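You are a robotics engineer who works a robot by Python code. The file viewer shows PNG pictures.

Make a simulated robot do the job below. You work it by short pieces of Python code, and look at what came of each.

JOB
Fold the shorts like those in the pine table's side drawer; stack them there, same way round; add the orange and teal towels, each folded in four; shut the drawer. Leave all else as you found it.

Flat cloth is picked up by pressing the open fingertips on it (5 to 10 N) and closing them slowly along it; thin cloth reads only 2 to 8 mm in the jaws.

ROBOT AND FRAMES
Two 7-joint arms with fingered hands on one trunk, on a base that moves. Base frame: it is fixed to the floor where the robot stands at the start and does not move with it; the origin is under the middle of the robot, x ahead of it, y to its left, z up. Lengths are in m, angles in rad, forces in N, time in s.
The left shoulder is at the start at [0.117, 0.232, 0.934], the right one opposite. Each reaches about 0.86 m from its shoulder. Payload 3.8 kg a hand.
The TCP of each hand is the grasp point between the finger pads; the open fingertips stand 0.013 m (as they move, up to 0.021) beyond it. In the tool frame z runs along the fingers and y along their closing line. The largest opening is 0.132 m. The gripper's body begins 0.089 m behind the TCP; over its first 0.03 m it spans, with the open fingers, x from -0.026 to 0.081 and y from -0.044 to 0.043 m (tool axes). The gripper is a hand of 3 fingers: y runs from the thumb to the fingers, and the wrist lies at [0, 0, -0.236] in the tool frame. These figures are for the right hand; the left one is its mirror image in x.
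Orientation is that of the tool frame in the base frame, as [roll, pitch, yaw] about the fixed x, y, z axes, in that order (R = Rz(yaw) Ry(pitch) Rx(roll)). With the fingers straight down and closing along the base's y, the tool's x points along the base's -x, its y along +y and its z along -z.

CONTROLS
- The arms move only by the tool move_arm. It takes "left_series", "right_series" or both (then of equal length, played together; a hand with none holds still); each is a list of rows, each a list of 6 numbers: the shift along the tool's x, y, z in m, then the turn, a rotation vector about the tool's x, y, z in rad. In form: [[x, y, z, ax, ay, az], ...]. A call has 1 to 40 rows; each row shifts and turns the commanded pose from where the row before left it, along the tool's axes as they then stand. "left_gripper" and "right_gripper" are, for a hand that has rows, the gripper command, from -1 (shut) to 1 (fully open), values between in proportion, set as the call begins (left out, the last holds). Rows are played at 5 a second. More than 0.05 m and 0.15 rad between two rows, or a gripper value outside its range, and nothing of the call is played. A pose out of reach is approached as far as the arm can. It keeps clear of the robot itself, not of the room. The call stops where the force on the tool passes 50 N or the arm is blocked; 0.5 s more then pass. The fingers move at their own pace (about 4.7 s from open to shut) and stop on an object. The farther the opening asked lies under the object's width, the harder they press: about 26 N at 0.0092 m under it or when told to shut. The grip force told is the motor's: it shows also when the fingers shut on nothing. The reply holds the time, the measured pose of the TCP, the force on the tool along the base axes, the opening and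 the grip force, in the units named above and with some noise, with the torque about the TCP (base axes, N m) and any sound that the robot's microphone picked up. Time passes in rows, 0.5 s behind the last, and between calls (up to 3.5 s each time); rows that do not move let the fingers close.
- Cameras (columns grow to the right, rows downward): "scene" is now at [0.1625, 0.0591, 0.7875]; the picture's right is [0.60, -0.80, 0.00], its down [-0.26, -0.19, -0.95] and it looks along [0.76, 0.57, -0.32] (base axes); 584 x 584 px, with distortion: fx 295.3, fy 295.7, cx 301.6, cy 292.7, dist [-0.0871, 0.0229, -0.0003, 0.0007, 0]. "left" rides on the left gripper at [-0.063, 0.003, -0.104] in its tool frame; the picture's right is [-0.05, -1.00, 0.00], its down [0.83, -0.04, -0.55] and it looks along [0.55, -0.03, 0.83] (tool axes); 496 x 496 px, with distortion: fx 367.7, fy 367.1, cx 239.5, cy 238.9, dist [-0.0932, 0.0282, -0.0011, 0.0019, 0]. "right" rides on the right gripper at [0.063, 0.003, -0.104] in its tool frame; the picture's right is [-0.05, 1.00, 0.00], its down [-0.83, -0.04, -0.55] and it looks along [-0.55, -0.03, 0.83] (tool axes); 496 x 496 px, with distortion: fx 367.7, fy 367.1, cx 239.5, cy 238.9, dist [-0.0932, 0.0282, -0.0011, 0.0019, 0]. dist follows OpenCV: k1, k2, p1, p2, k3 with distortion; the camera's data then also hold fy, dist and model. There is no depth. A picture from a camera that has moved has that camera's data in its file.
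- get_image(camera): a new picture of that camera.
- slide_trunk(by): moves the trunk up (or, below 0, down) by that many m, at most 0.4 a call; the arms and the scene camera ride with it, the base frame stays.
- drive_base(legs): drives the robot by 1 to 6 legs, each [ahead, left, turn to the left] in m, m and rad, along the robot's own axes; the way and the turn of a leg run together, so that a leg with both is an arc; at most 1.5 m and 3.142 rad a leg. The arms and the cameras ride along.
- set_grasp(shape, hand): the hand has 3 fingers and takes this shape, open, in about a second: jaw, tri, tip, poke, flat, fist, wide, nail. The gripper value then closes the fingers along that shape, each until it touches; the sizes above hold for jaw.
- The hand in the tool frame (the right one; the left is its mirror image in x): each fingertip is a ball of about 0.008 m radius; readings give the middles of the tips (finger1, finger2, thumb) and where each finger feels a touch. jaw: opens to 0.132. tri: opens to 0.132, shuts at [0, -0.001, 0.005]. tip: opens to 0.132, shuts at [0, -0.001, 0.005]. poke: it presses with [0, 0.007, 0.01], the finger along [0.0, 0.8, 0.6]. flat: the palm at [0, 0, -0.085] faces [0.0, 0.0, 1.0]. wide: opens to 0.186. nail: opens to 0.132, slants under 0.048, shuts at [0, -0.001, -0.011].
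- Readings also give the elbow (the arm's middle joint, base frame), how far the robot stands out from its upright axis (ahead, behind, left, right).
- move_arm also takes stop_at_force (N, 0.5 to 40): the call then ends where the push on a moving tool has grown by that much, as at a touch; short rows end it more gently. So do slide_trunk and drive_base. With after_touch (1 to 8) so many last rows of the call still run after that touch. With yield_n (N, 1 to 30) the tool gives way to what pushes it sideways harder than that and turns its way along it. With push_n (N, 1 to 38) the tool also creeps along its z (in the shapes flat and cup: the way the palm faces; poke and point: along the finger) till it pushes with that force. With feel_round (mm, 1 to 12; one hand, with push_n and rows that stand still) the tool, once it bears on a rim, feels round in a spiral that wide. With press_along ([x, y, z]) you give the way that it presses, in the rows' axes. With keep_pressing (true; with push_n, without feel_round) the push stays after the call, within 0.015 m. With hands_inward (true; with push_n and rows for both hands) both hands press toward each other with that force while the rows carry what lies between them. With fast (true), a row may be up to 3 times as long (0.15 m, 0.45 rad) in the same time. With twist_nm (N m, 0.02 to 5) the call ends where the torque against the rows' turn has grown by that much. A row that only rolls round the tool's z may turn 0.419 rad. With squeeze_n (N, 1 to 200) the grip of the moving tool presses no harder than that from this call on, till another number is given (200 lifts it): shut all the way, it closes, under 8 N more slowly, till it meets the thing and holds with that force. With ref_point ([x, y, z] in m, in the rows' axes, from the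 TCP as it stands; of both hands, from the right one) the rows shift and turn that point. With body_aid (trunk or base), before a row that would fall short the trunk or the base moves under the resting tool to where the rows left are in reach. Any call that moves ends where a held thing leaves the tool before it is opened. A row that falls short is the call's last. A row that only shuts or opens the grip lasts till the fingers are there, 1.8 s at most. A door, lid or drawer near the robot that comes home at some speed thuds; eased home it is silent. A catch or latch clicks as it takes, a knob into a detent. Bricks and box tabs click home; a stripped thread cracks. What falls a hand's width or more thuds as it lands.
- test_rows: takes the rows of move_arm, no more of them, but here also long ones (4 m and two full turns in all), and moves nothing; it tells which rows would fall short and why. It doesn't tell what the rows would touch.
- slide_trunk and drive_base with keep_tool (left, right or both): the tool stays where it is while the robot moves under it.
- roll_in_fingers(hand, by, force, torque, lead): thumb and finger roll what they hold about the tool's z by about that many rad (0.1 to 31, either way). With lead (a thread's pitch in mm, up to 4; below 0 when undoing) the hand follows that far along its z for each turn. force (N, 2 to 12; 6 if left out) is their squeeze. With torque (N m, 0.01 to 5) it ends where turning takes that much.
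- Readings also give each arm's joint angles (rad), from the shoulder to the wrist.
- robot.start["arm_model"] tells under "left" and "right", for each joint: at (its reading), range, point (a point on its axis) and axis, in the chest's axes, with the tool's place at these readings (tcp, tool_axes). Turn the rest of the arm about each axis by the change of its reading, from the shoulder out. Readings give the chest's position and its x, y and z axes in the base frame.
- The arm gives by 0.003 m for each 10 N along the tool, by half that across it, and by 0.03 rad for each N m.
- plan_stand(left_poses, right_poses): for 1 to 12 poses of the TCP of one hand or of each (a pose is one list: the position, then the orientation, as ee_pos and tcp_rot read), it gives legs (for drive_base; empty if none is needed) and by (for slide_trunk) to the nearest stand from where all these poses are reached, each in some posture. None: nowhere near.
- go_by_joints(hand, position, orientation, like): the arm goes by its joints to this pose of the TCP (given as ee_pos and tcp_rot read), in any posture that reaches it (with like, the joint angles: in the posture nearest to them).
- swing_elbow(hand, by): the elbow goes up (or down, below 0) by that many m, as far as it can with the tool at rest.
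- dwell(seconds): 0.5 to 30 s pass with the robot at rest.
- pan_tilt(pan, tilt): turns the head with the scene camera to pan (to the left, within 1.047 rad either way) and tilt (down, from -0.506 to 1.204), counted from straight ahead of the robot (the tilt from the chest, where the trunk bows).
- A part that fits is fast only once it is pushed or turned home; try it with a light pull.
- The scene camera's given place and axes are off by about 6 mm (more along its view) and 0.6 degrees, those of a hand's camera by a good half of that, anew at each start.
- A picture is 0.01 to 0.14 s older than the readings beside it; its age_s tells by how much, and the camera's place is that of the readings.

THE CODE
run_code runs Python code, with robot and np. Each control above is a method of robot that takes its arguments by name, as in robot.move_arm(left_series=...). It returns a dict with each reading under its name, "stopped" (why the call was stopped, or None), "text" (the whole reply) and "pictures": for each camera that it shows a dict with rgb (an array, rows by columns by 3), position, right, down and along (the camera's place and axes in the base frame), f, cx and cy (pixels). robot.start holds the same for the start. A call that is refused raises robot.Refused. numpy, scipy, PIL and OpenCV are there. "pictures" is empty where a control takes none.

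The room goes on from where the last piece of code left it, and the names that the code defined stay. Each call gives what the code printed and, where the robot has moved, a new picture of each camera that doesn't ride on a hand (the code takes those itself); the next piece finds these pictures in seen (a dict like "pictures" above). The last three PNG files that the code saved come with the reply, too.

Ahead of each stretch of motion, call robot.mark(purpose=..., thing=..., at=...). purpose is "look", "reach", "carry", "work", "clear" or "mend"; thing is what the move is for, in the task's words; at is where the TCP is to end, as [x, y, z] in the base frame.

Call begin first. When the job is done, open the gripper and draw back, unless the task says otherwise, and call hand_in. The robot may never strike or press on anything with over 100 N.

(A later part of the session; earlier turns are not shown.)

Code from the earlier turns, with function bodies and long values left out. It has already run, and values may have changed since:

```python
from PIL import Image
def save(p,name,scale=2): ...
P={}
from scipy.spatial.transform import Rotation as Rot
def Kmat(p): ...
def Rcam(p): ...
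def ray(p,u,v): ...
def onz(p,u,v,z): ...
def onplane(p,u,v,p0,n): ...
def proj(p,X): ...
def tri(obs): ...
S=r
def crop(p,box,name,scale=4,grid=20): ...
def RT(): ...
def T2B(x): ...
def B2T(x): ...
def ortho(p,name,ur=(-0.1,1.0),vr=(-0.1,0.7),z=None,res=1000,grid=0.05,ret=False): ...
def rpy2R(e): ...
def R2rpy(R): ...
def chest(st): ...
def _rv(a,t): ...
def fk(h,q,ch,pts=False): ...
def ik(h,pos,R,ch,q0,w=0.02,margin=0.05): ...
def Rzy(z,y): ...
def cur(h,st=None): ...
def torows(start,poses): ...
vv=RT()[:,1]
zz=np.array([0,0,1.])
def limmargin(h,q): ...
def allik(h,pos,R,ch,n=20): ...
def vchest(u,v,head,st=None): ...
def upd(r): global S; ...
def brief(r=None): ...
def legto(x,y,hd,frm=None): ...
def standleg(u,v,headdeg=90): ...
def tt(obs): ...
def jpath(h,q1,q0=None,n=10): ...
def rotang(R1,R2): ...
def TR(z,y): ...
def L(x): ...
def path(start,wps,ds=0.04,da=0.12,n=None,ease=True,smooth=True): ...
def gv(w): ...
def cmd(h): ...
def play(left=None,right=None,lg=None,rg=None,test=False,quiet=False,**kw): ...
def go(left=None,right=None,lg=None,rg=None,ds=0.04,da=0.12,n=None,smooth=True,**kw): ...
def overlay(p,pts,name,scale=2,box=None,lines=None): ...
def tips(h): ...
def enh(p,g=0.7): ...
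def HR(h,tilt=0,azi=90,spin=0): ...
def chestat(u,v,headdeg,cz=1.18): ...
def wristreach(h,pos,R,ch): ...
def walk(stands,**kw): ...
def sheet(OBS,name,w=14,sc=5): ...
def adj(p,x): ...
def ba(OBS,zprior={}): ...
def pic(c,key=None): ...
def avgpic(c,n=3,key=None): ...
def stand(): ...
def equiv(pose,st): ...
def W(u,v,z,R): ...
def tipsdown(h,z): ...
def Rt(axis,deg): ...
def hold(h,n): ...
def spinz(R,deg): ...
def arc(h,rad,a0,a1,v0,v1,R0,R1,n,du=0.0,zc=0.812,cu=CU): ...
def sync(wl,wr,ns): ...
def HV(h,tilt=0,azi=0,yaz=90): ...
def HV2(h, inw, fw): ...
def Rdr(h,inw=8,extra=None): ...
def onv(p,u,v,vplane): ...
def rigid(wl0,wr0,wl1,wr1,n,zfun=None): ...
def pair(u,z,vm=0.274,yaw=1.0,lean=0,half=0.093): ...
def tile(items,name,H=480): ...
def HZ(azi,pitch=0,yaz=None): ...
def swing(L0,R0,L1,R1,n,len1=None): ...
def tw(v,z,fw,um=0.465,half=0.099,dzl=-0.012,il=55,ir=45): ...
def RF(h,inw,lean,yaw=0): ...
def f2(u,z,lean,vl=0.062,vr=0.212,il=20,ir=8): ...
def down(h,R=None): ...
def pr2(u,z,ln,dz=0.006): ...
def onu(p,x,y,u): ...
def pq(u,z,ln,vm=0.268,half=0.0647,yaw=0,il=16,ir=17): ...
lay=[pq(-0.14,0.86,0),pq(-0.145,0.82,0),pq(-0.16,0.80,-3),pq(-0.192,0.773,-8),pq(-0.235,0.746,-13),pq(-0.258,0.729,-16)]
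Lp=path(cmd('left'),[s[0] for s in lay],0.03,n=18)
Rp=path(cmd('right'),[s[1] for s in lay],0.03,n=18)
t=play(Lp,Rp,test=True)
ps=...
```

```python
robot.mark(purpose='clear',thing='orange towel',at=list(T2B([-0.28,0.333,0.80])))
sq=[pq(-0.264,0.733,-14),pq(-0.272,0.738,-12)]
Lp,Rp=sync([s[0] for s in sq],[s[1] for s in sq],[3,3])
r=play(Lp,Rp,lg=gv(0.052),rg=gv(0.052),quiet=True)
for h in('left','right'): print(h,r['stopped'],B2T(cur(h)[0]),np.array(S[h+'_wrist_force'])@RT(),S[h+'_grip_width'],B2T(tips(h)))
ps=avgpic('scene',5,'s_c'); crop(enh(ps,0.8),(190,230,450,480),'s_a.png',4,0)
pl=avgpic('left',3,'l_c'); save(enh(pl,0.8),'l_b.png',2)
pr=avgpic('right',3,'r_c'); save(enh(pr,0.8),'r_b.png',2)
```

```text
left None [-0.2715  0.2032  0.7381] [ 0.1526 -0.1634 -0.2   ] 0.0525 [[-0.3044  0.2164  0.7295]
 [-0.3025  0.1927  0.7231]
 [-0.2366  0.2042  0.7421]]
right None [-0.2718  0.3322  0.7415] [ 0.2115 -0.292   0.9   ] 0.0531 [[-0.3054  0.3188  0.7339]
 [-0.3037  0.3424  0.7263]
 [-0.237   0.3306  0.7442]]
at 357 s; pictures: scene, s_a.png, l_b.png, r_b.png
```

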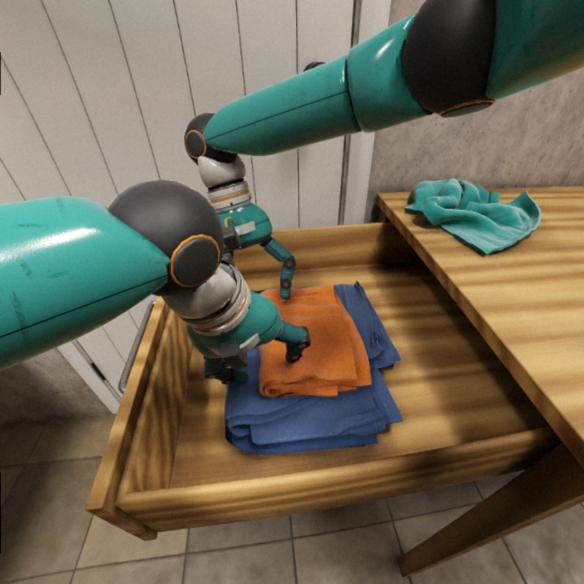

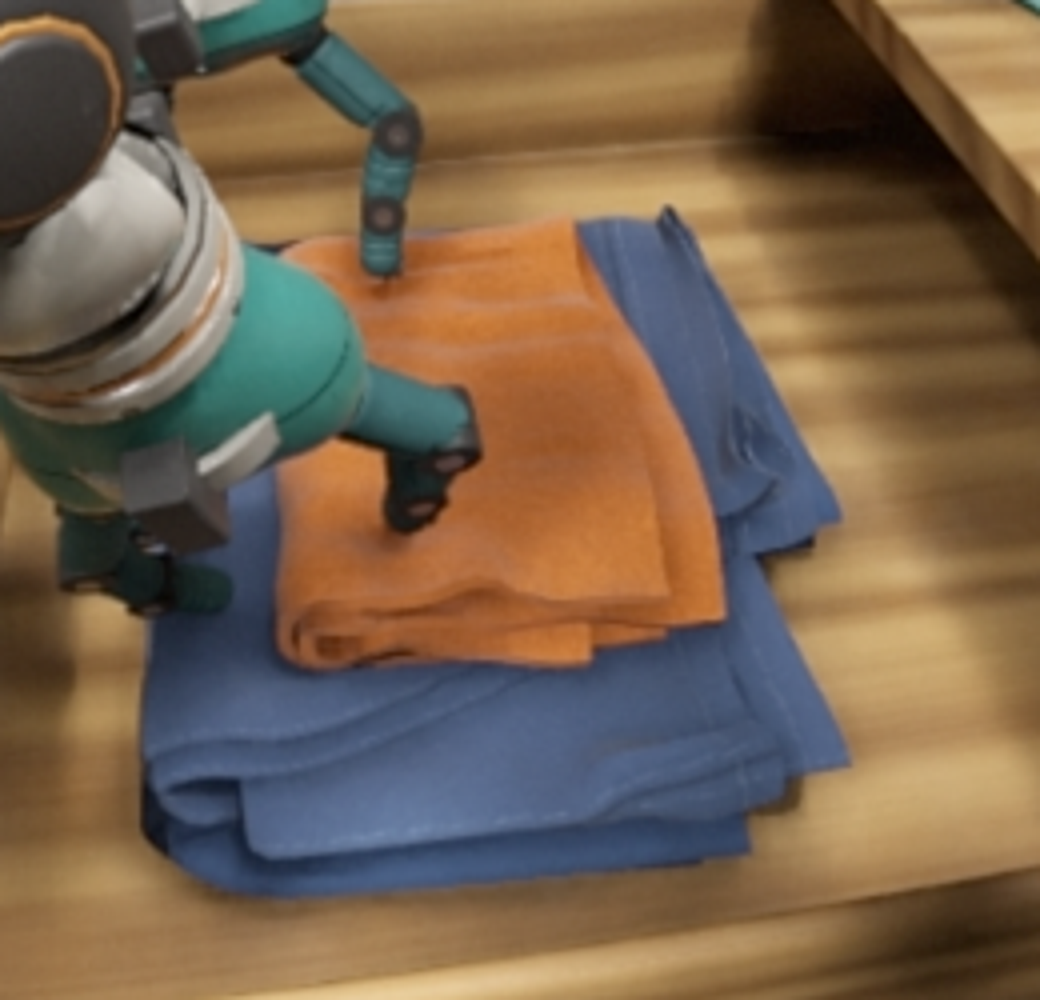

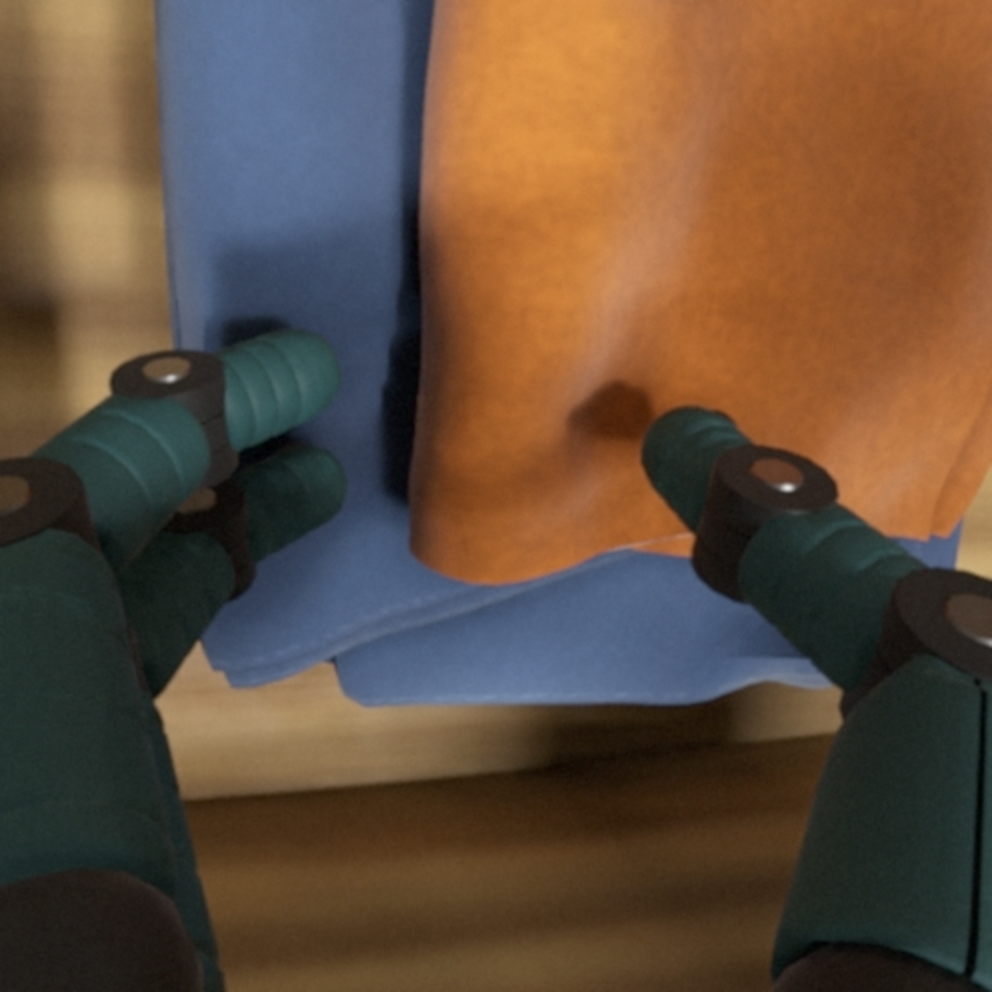

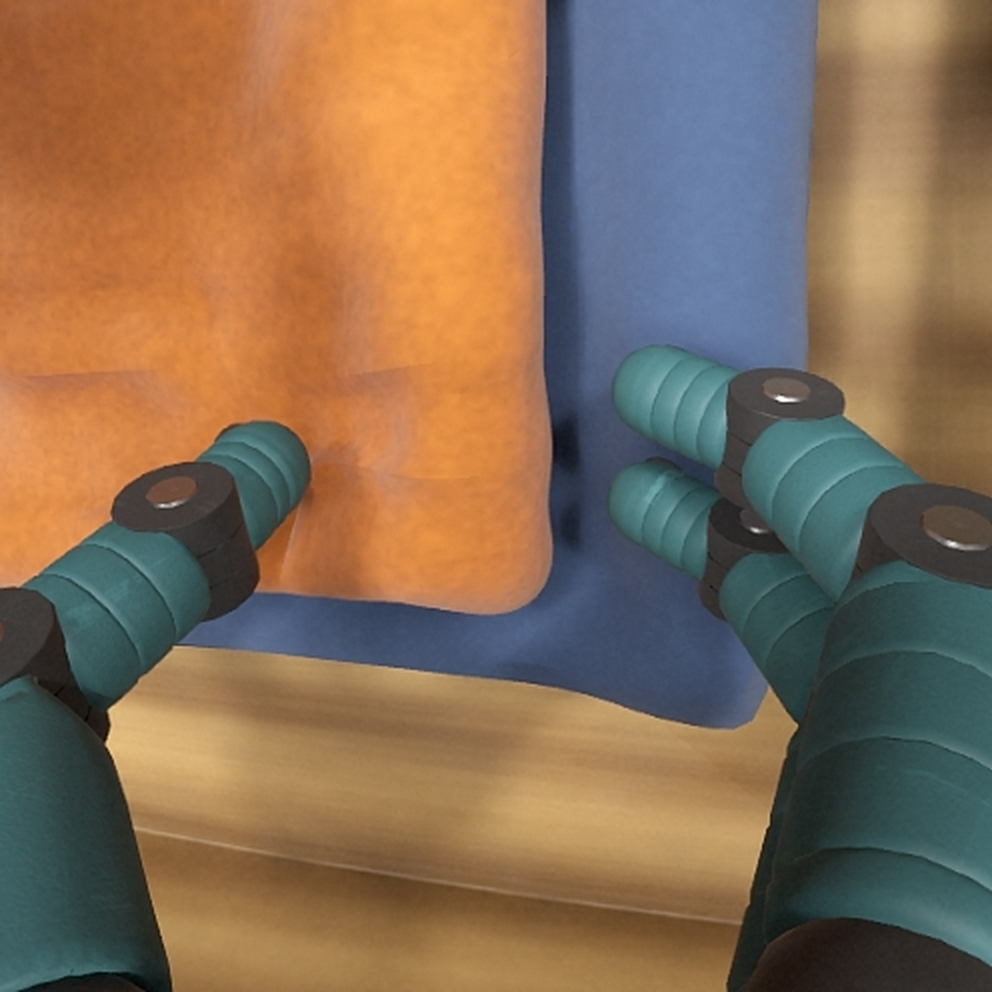

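```python
print('top NR',tt([(ps,190+667/4,230+597/4),(pl,933/2,535/2)]))
print('fold top near',tt([(ps,190+320/4,230+603/4),(pl,490/2,585/2)]))
print('fold far',tt([(ps,190+305/4,230+240/4),(pr,510/2,610/2)]))
pc=avgpic('scene',8,'s_t1'); crop(enh(pc,0.85),(395,165,555,265),'c1.png',7,10)
for k in P:
    p=P[k];o=B2T(p['position']);X=T2B([0.15,0.42,0.81]);Xc=(X-p['position'])@Rcam(p)
    if Xc[2]>0.05 and abs(Xc[0]/Xc[2])<0.9 and abs(Xc[1]/Xc[2])<0.9:
        px=proj(p,[X])[0]
        if 20<px[0]<p['rgb'].shape[1]-20 and 20<px[1]<p['rgb'].shape[0]-20: print(k,np.round(o,2),round(Xc[2],2),np.round(px),end='; ')
```

```text
top NR (array([-0.1553,  0.1755,  0.7185]), [0.0017, 0.0017])
fold top near (array([-0.269 ,  0.1783,  0.734 ]), [0.0005, 0.0005])
fold far (array([-0.2693,  0.3733,  0.7169]), [0.006, 0.006])
scene0 [-0.43  0.13  0.79] 0.6 [245. 184.]; s1 [-0.41  0.12  1.08] 0.67 [245. 318.]; s2 [-0.37 -0.07  1.08] 0.76 [284. 304.]; s3 [-0.15 -0.02  1.05] 0.5 [457. 225.]; r3 [-0.18  0.15  1.27] 0.55 [ 44. 236.]; s5 [-0.15 -0.02  1.05] 0.51 [457. 226.]; s6 [-0.15 -0.02  1.05] 0.5 [457. 226.]; r6 [-0.18  0.15  1.27] 0.55 [ 44. 236.]; s7 [-0.15 -0.02  1.05] 0.5 [457. 226.]; r7 [-0.18  0.15  1.27] 0.55 [ 44. 236.]; r8 [0.15 0.27 1.24] 0.43 [246. 119.]; s9 [ 0.28 -0.15  1.05] 0.58 [219. 203.]; s0 [-0.43  0.13  0.79] 0.6 [245. 184.]; s13 [ 0.38 -0.02  0.94] 0.46 [177. 243.]; s18 [0.49 0.03 0.94] 0.41 [ 70. 258.]; l18 [0.26 0.39 1.08] 0.29 [230. 289.]; s20 [ 0.48 -0.18  0.94] 0.6 [143. 224.]; s21 [ 0.48 -0.18  0.94] 0.6 [143. 224.]; s22 [ 0.48 -0.18  0.94] 0.6 [143. 223.]; s23 [ 0.48 -0.18  0.94] 0.6 [143. 223.]; s25 [ 0.48 -0.18  0.94] 0.6 [143. 224.]; s27 [-0.17 -0.1   0.93] 0.51 [464. 174.]; s28 [-0.17 -0.1   0.93] 0.51 [464. 174.]; s29 [-0.17 -0.1   0.93] 0.51 [464. 174.];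 s30 [-0.17 -0.1   0.93] 0.51 [464. 174.]; s31 [-0.18 -0.09  1.06] 0.58 [452. 244.]; r31 [0.07 0.16 1.15] 0.37 [432. 349.]; s32 [ 0.26 -0.06  1.04] 0.5 [347. 184.]; l33 [0.24 0.2  0.97] 0.26 [126. 369.]; s33 [ 0.21 -0.12  1.05] 0.57 [272. 207.]; s34 [ 0.21 -0.12  1.05] 0.57 [272. 207.]; l35 [0.27 0.2  0.94] 0.25 [198. 431.]; s36 [ 0.21 -0.12  1.05] 0.57 [272. 208.]; s37 [ 0.23 -0.12  1.1 ] 0.54 [191. 407.]; r38 [0.51 0.05 1.13] 0.59 [321. 196.]; s38 [ 0.23 -0.12  1.1 ] 0.54 [191. 407.]; s39 [ 0.22 -0.12  1.1 ] 0.56 [225. 403.]; s40 [ 0.47 -0.17  1.1 ] 0.63 [155. 386.]; r40 [0.59 0.07 1.38] 0.69 [372.  74.]; s41 [ 0.47 -0.17  1.06] 0.63 [153. 235.]; s_a [ 0.47 -0.17  1.06] 0.63 [153. 235.]; s_b [ 0.47 -0.11  1.06] 0.65 [287. 229.]; s_c [-0.26 -0.03  1.05] 0.54 [481. 217.]; s_t1 [-0.26 -0.03  1.05] 0.54 [481. 217.];
at 357 s; pictures: c1.png
```

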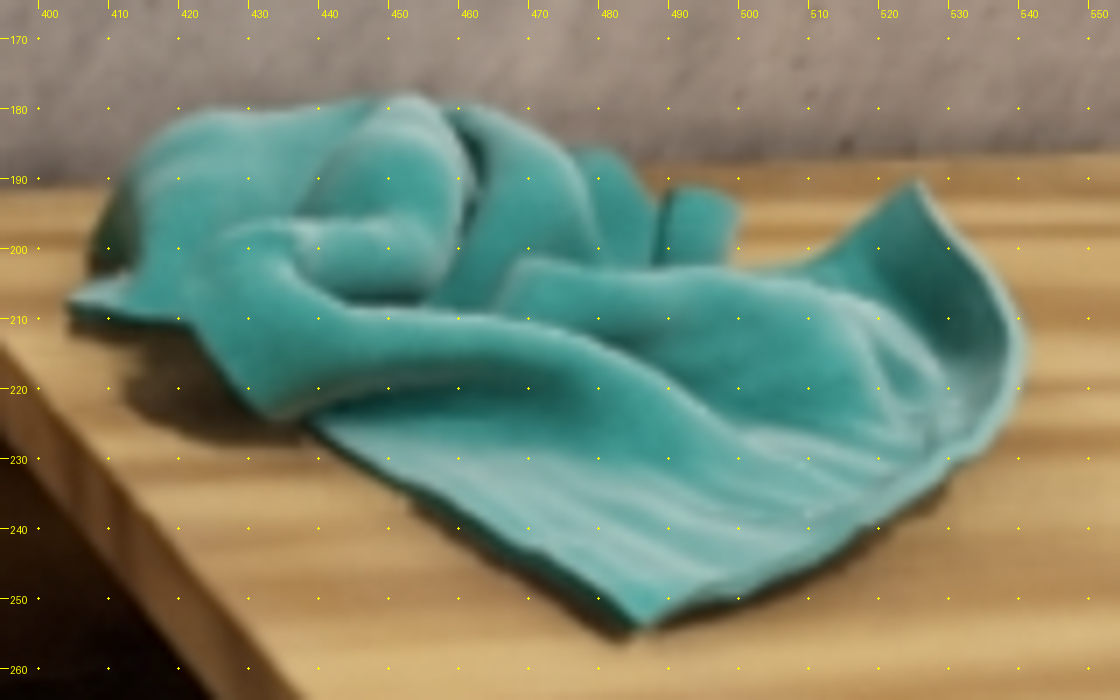

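```python
crop(enh(P['s13'],0.8),(100,195,290,300),'c1.png',6,10)
ortho(P['r8'],'o1.png',(-0.02,0.34),(0.26,0.6),z=0.81,res=2600,grid=0.05)
crop(enh(P['s20'],0.8),(90,190,230,260),'c2.png',8,10)
```

```text
at 357 s; pictures: c1.png, o1.png, c2.png
```

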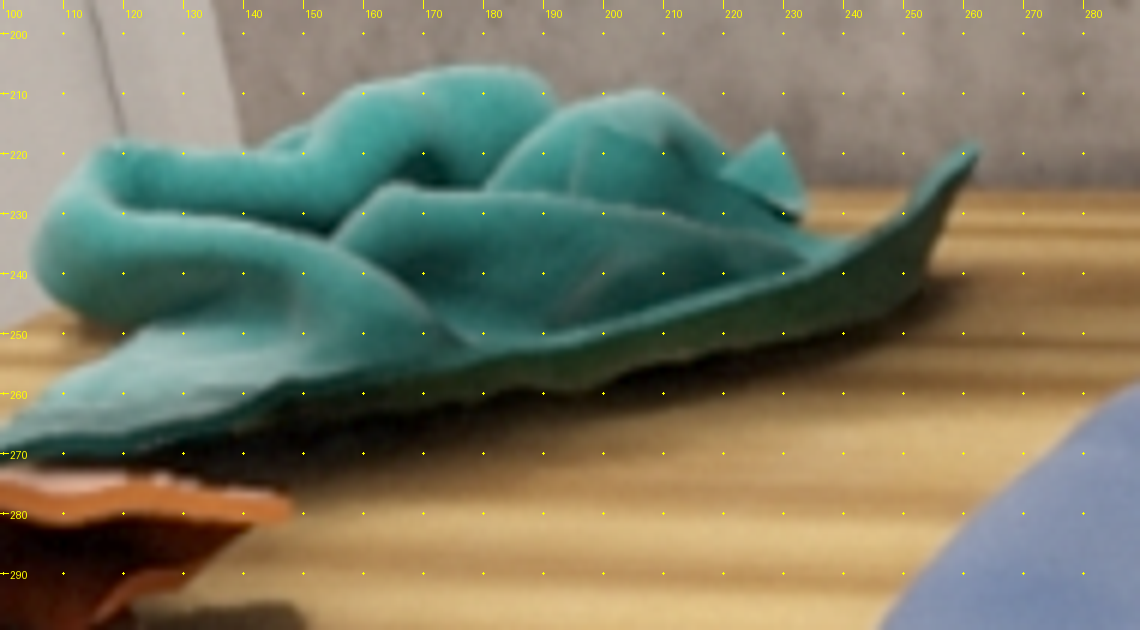

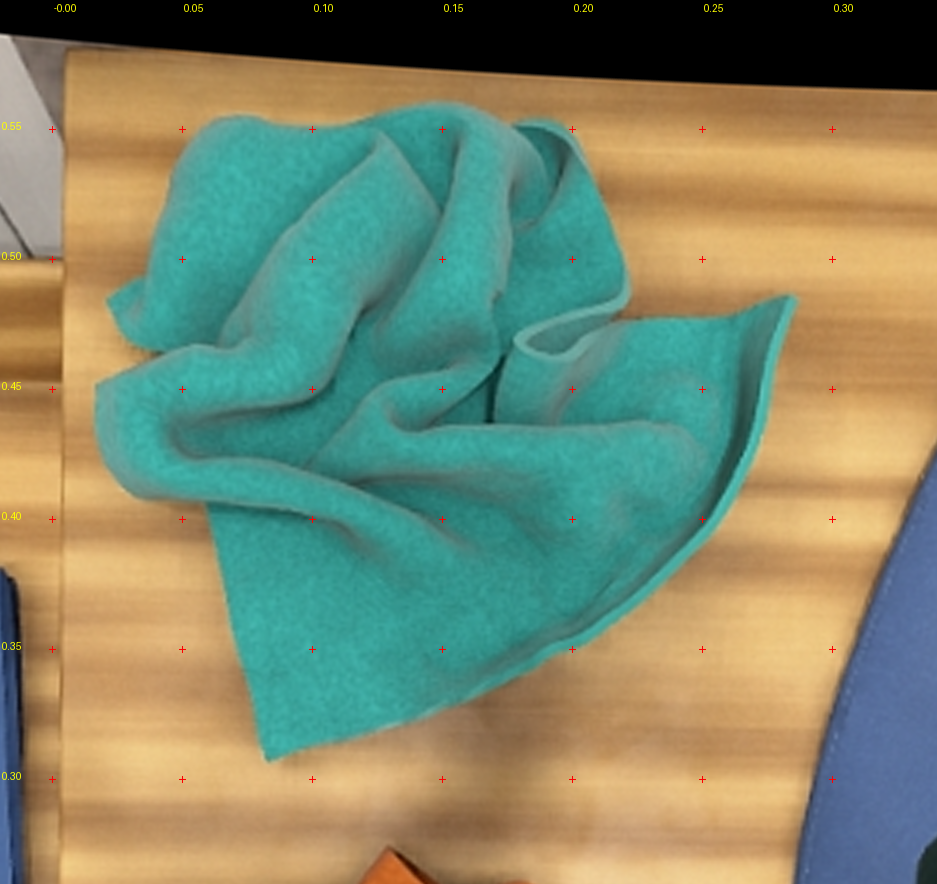

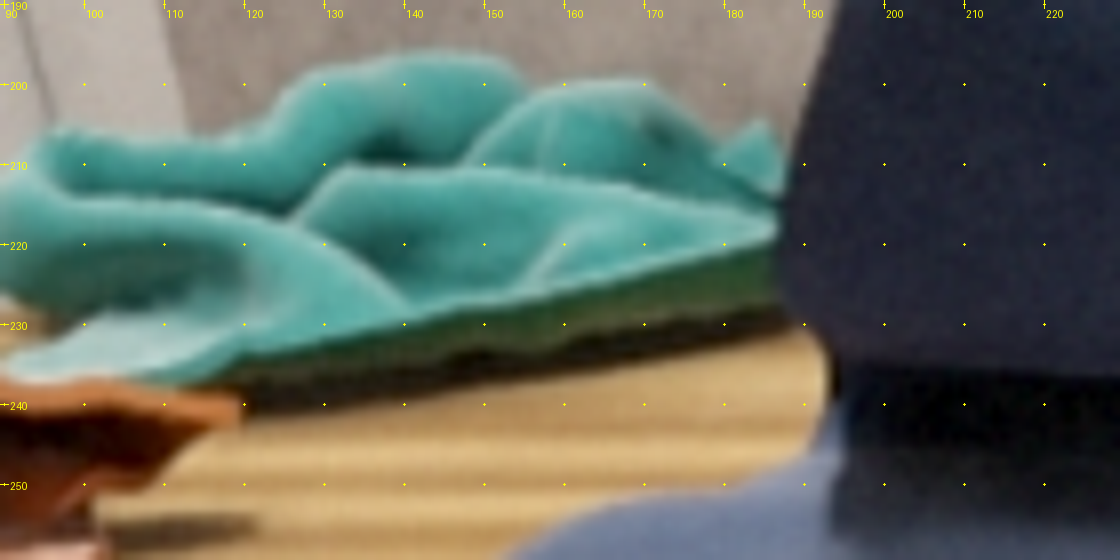

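```python
def RE(h,yaz,fw,inw): return Rt('z',yaz-90)@HV2(h,inw,fw)
STA=(0.335,-0.195,96)
gl=W(0.17,0.28,0.915,RE('left',108,30,10));gr=W(0.31,0.44,0.925,RE('right',165,22,-8))
fl=W(0.11,0.325,0.826,RE('left',106,38,10));fr=W(0.268,0.452,0.828,RE('right',168,25,-8))
el,er=equiv(gl,STA),equiv(gr,STA)
a=pq(-0.28,0.80,-8)
wl=[a[0],(T2B([-0.36,0.17,0.89]),Rot.from_matrix([a[0][1],el[1]]).mean().as_matrix()),el];wr=[a[1],(T2B([-0.35,0.335,0.90]),Rot.from_matrix([a[1][1],er[1]]).mean().as_matrix()),er]
print(B2T(el[0]),B2T(er[0]))
n=max(len(path(cmd('left'),wl,0.042,0.13)),len(path(cmd('right'),wr,0.042,0.13)))
Lp=path(cmd('left'),wl,0.042,0.13,n=n);Rp=path(cmd('right'),wr,0.042,0.13,n=n);print(n)
t0=play(Lp+[equiv(fl,STA)],Rp+[equiv(fr,STA)],test=True)
print(wristreach('right',*equiv(fr,STA),chest(S)))
```

```text
[-0.5879  0.1197  0.915 ] [-0.5449  0.3279  0.925 ]
12
TEST: every row is in reach
0.6028231472401814
at 357 s; pictures: scene
```

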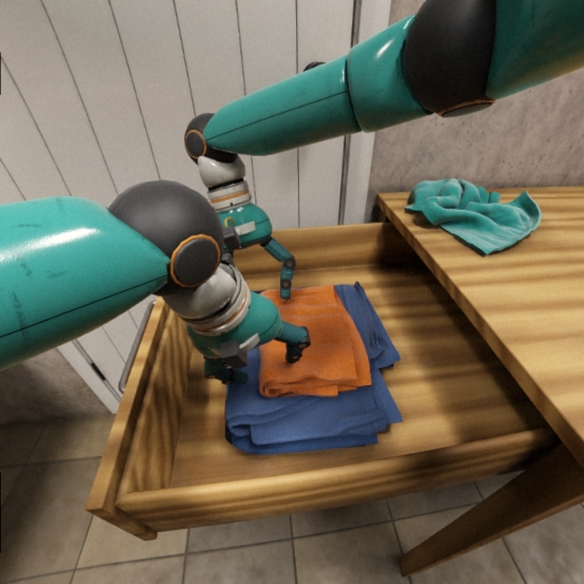

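```python
robot.mark(purpose='reach',thing='teal towel: two corners of its near edge',at=list(gr[0]))
r=play(Lp,Rp,lg=gv(0.032),rg=gv(0.034),quiet=True)
ps=avgpic('scene',6,'s_or'); crop(enh(ps,0.8),(190,230,450,480),'c1.png',4,0)
r=walk([(0.04,-0.375,110),STA])
r=upd(robot.pan_tilt(pan=0.1,tilt=0.6))
ps=avgpic('scene',5,'s_t'); save(ps,'s_a.png',2)
pl=avgpic('left',3,'l_t'); pr=avgpic('right',3,'r_t')
im=Image.new('RGB',(1488,744)); im.paste(Image.fromarray(enh(pl,0.85)['rgb']).resize((744,744),Image.LANCZOS),(0,0)); im.paste(Image.fromarray(pr['rgb']).resize((744,744),Image.LANCZOS),(744,0)); im.save('lr.png')
```

```text
t 365.3 stopped: None
  left T [0.1644 0.2792 0.9147] F [-0.3052  0.3269 -0.4   ] w 0.0317 gf 0.0 q [1.497, 0.965, -1.494, 2.084, 0.881, -1.216, 1.787]
  right T [0.304  0.4394 0.9257] F [0.2223 0.024  0.8   ] w 0.0342 gf 0.0 q [1.386, 0.531, -0.981, 1.084, 1.304, -1.246, -0.422]
  base T [ 0.3271 -0.1945] head 96.1 chest z 1.1826
   stops so far 1
at 367 s; pictures: scene, c1.png, s_a.png, lr.png
```

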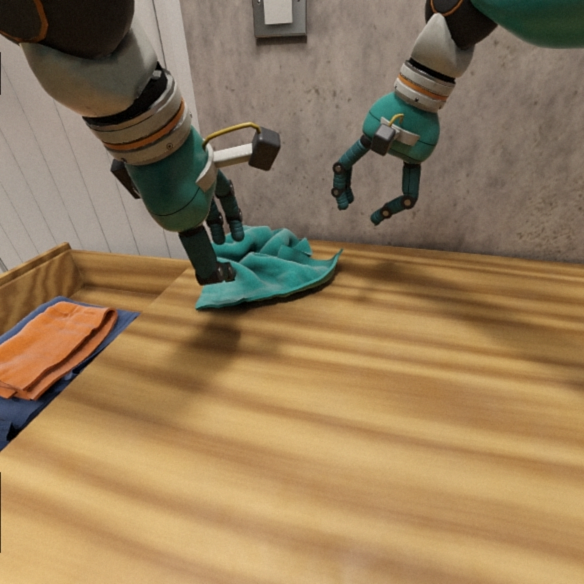

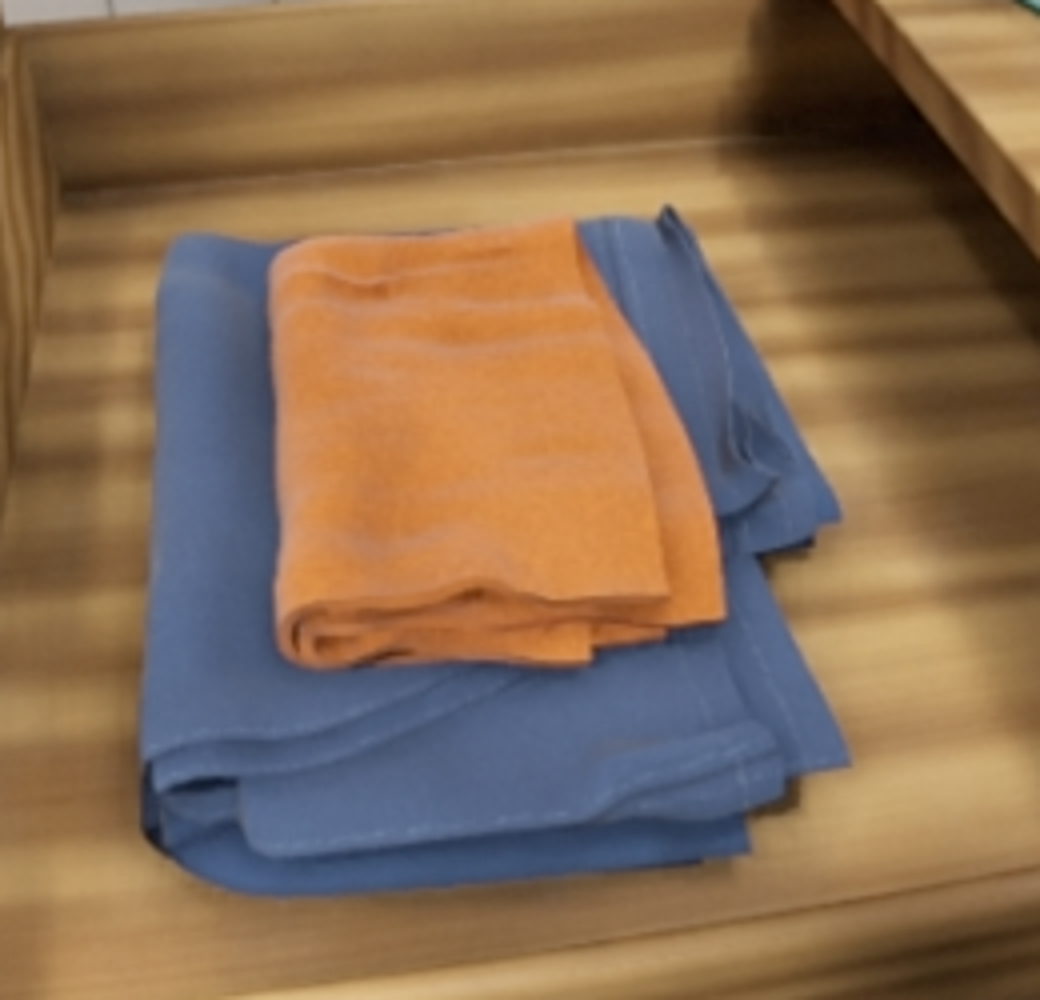

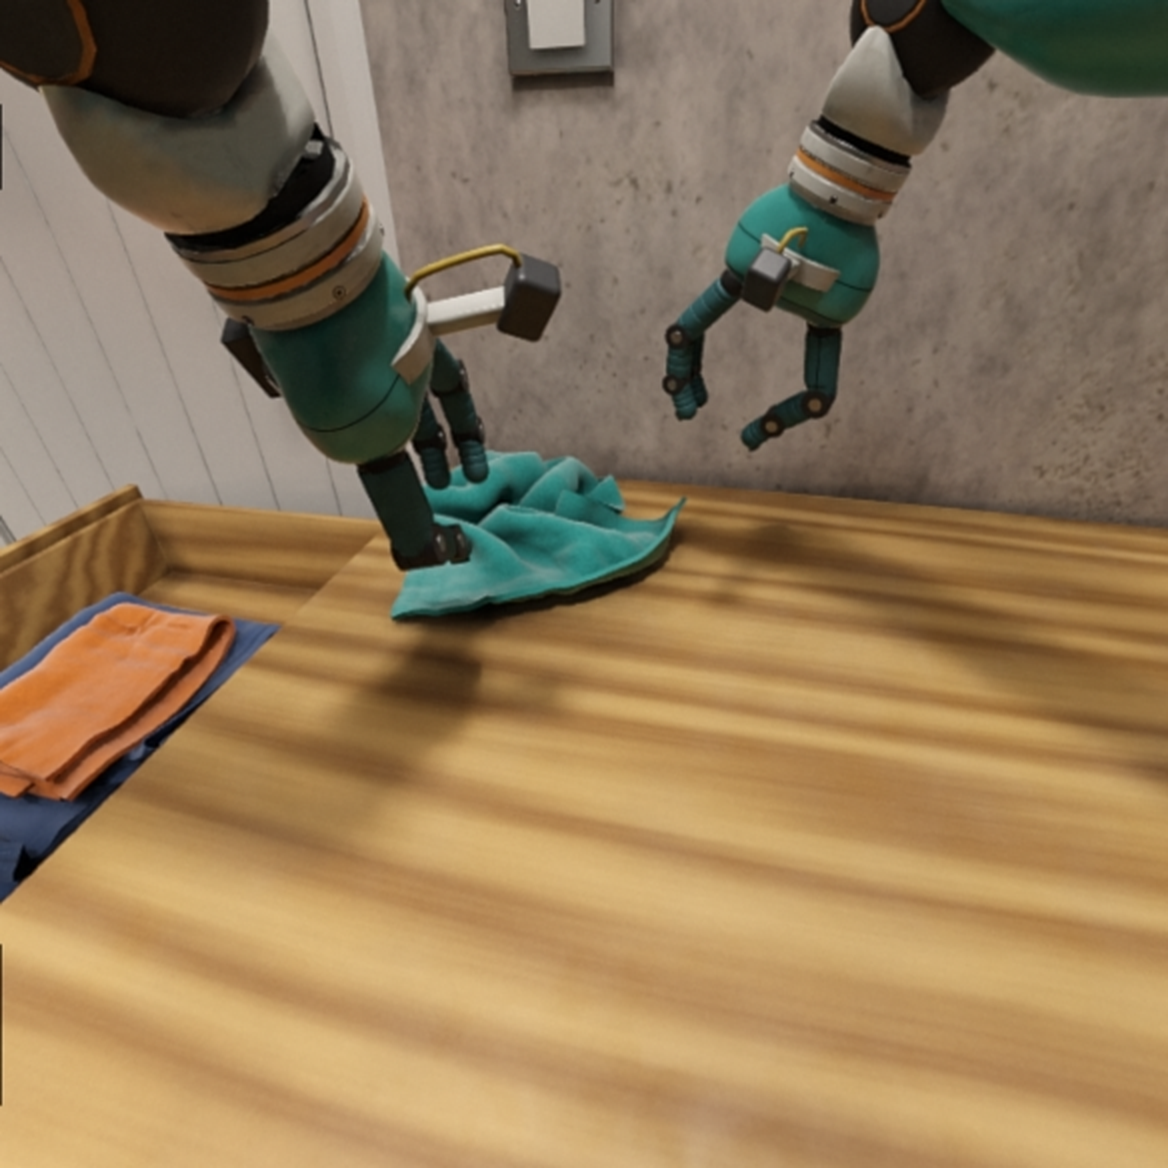

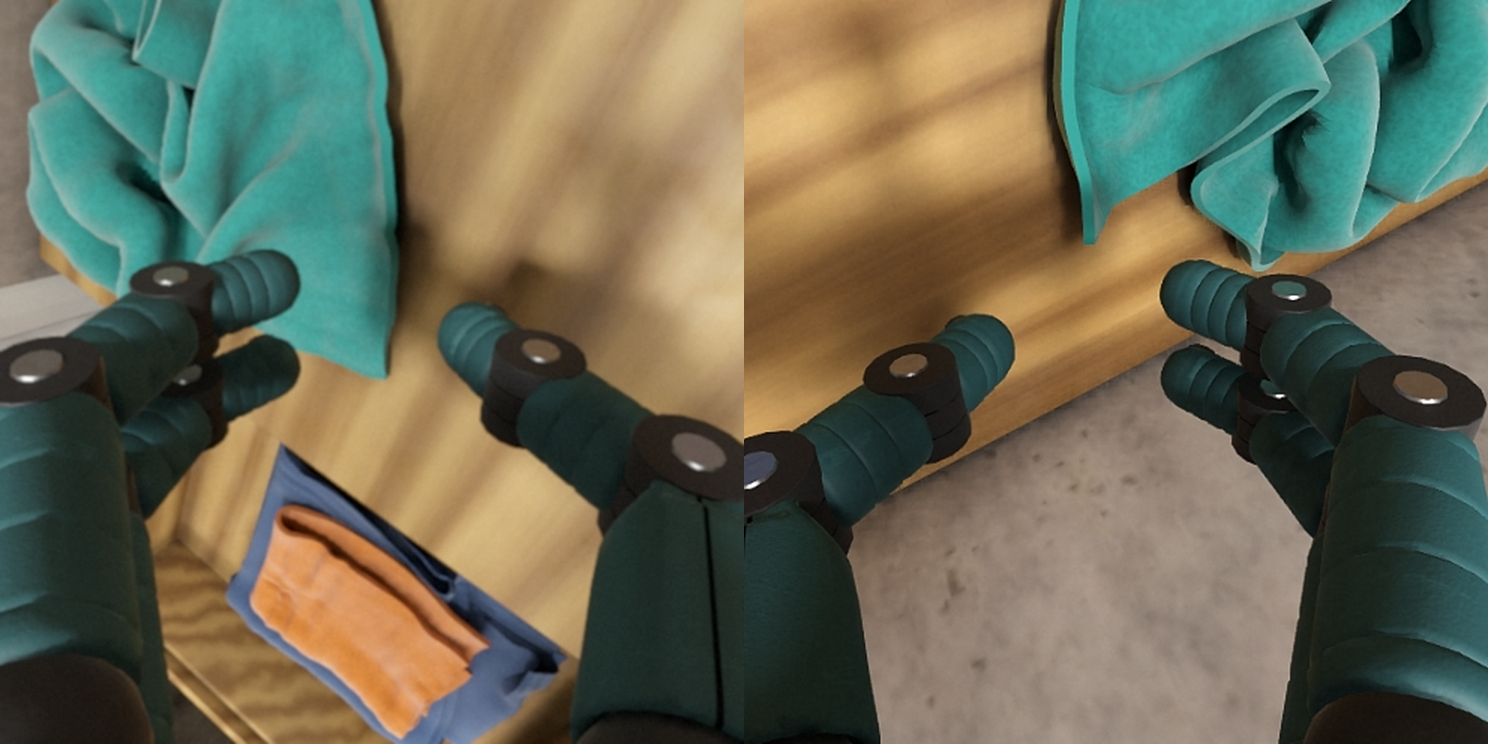

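```python
crop(enh(ps,0.85),(185,235,355,320),'c1.png',8,10)
crop(enh(pl,0.85),(200,0,300,270),'c2.png',4,20)
crop(enh(pr,0.85),(180,0,320,180),'c3.png',6,20)
```

```text
at 367 s; pictures: c1.png, c2.png, c3.png
```

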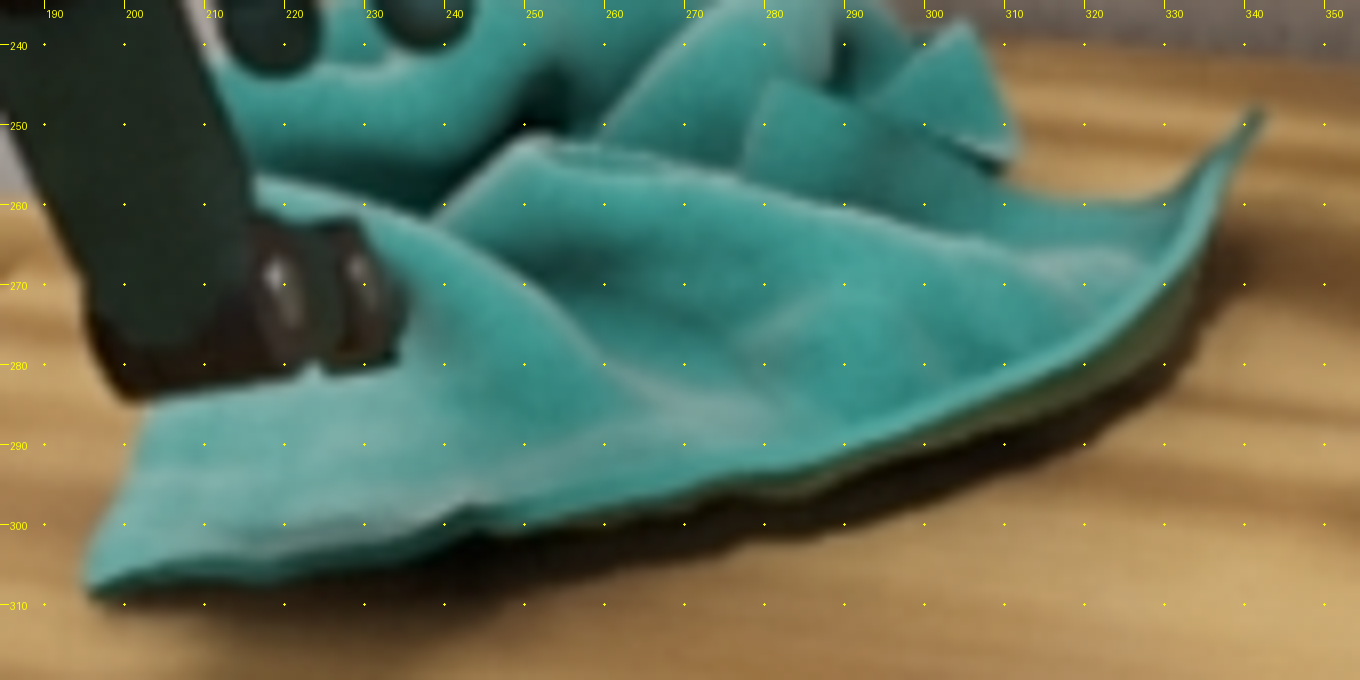

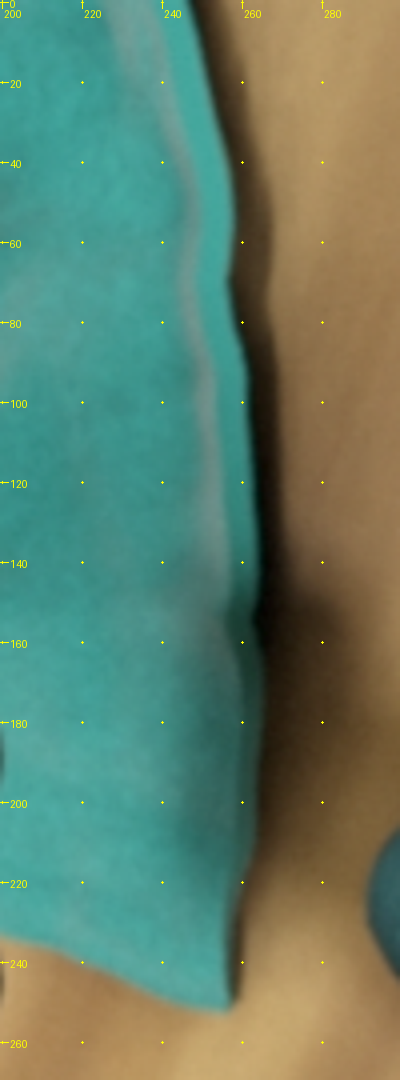

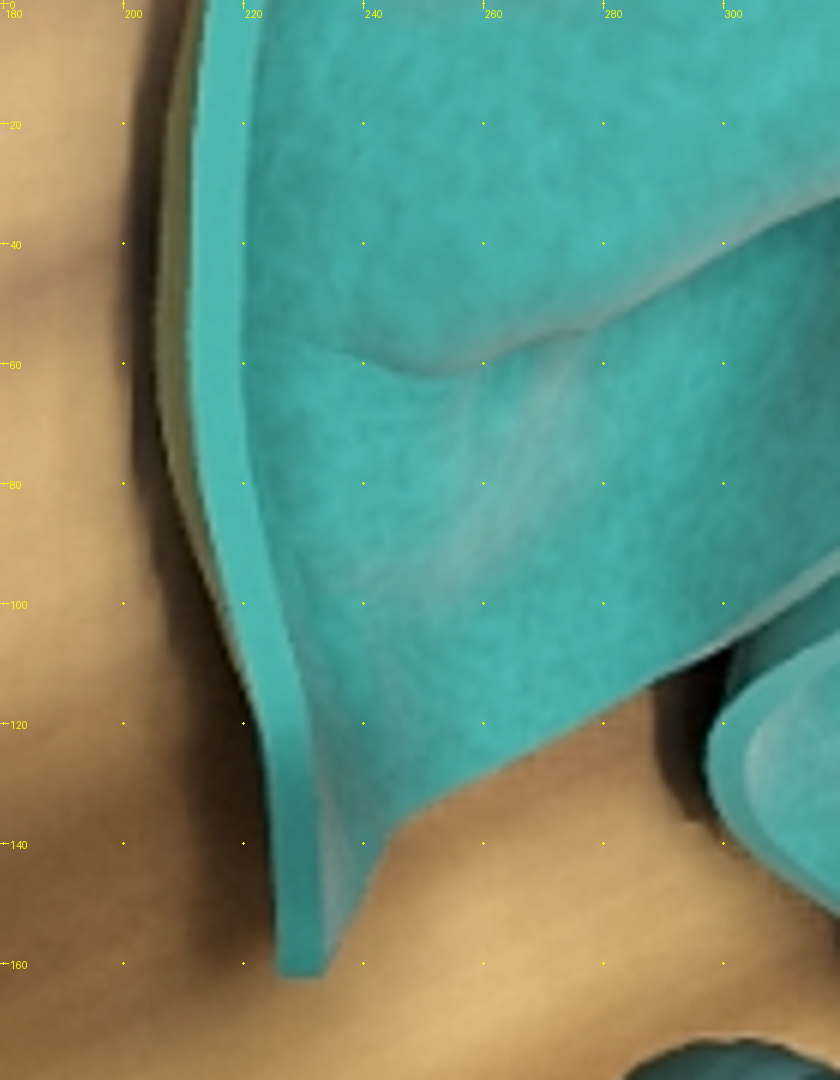

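```python
def curve3(pa,A,pb,B):
    B=np.array(B,float); Bd=np.concatenate([np.linspace(B[i],B[i+1],25) for i in range(len(B)-1)]);out=[]
    for a in A:
        best=min(((tt([(pa,a[0],a[1]),(pb,b[0],b[1])]),b) for b in Bd),key=lambda x:x[0][1][0])
        print(a,np.round(best[0][0],4),np.round(best[0][1][0],4),np.round(best[1]))
Sedge=[(195.5,308),(205,305.5),(218,305.5),(235,303),(243,299),(250,299.5),(265,296),(283,292.5),(300,286.5),(320,279),(330,269),(335,260),(341.5,248.5)]
print('C',tt([(ps,195.5,308),(pl,257,251)]),'K',tt([(ps,341.5,248.5),(pr,229,162)]))
curve3(pl,[(259,220),(262,190),(261,165),(259,150),(259,120),(256,90),(253,50),(243,5)],ps,Sedge)
curve3(pr,[(228,140),(226,118),(217,85),(215,50),(218,5)],ps,Sedge)
print('side edge',tt([(ps,330,259),(pr,245,138)]))
curve3(pr,[(240,148),(245,138),(265,126),(288,113)],ps,[(341,248),(335,255),(330,259),(320,259.5),(310,258)])
```

```text
C (array([0.0906, 0.3032, 0.8083]), [0.0019, 0.0019]) K (array([0.2788, 0.4747, 0.8361]), [0.0, 0.0])
(259, 220) [0.1166 0.3092 0.8128] 0.0 [215. 306.]
(262, 190) [0.1369 0.3143 0.8149] 0.0 [229. 304.]
(261, 165) [0.1528 0.319  0.8201] 0.0 [241. 300.]
(259, 150) [0.16  0.324 0.819] 0.0 [247. 299.]
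(259, 120) [0.1759 0.3302 0.8199] 0.0001 [259. 297.]
(256, 90) [0.1905 0.3379 0.8209] 0.0 [270. 295.]
(253, 50) [0.2092 0.3468 0.8224] 0.0 [284. 292.]
(243, 5) [0.2282 0.3592 0.8256] 0.0002 [299. 287.]
(228, 140) [0.2722 0.4698 0.8222] 0.0 [337. 257.]
(226, 118) [0.2667 0.4618 0.8119] 0.0 [333. 264.]
(217, 85) [0.2683 0.4356 0.8248] 0.0 [332. 264.]
(215, 50) [0.2621 0.4206 0.8196] 0.0 [328. 272.]
(218, 5) [0.2525 0.4027 0.8152] 0.0001 [320. 279.]
side edge (array([0.2592, 0.4808, 0.8107]), [0.0002, 0.0002])
(240, 148) [0.2656 0.482  0.8166] 0.0001 [334. 256.]
(245, 138) [0.2587 0.4811 0.8103] 0.0001 [330. 259.]
(265, 126) [0.2429 0.4812 0.8078] 0.0001 [321. 259.]
(288, 113) [0.2264 0.4787 0.8099] 0.0001 [312. 258.]
at 367 s; pictures: none, as the robot has not moved
```

```python
RK=RE('right',170,18,-4)
wr=[W(0.278,0.457,0.865,RK),W(0.269,0.459,0.835,RK),W(0.265,0.460,0.8225,RK)]
RC=RE('left',107,36,12)
wl=[W(0.15,0.278,0.85,RC)]
robot.mark(purpose='reach',thing='teal towel: right corner',at=list(wr[-1][0]))
Rp=path(cmd('right'),wr,n=9);Lp=path(cmd('left'),wl,n=9)
t=play(Lp,Rp,test=True)
def both(name='lr.png',g=0.85):
    global pl,pr
    pl=avgpic('left',3,'l_t'); pr=avgpic('right',3,'r_t')
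    im=Image.new('RGB',(1488,744)); im.paste(Image.fromarray(enh(pl,g)['rgb']).resize((744,744),Image.LANCZOS),(0,0)); im.paste(Image.fromarray(enh(pr,g)['rgb']).resize((744,744),Image.LANCZOS),(744,0)); im.save(name)
def rep(r,hs=('left','right')):
    for h in hs: print(h,r['stopped'],B2T(cur(h)[0]),'F',np.round(np.array(S[h+'_wrist_force'])@RT(),1),'w',S[h+'_grip_width'],'touch',r.get(h+'_touch'),'tips',S[h+'_fingertips'])
if 'every row' in t['text']:
    r=play(Lp,Rp,quiet=True);rep(r);print(B2T(tips('right')))
both()
ps=avgpic('scene',4,'s_t'); crop(enh(ps,0.85),(180,200,400,330),'c1.png',6,10)
```

```text
TEST: right hand would fall short: row 7, 8, 9 (row 7: the arm is stretched; short by 0.007 m and 0.0 rad; the last pose is in reach with the trunk moved by -0.1 m; with body_aid the robot looks for a place from which the rows are in reach)
at 367 s; pictures: scene, lr.png, c1.png
```

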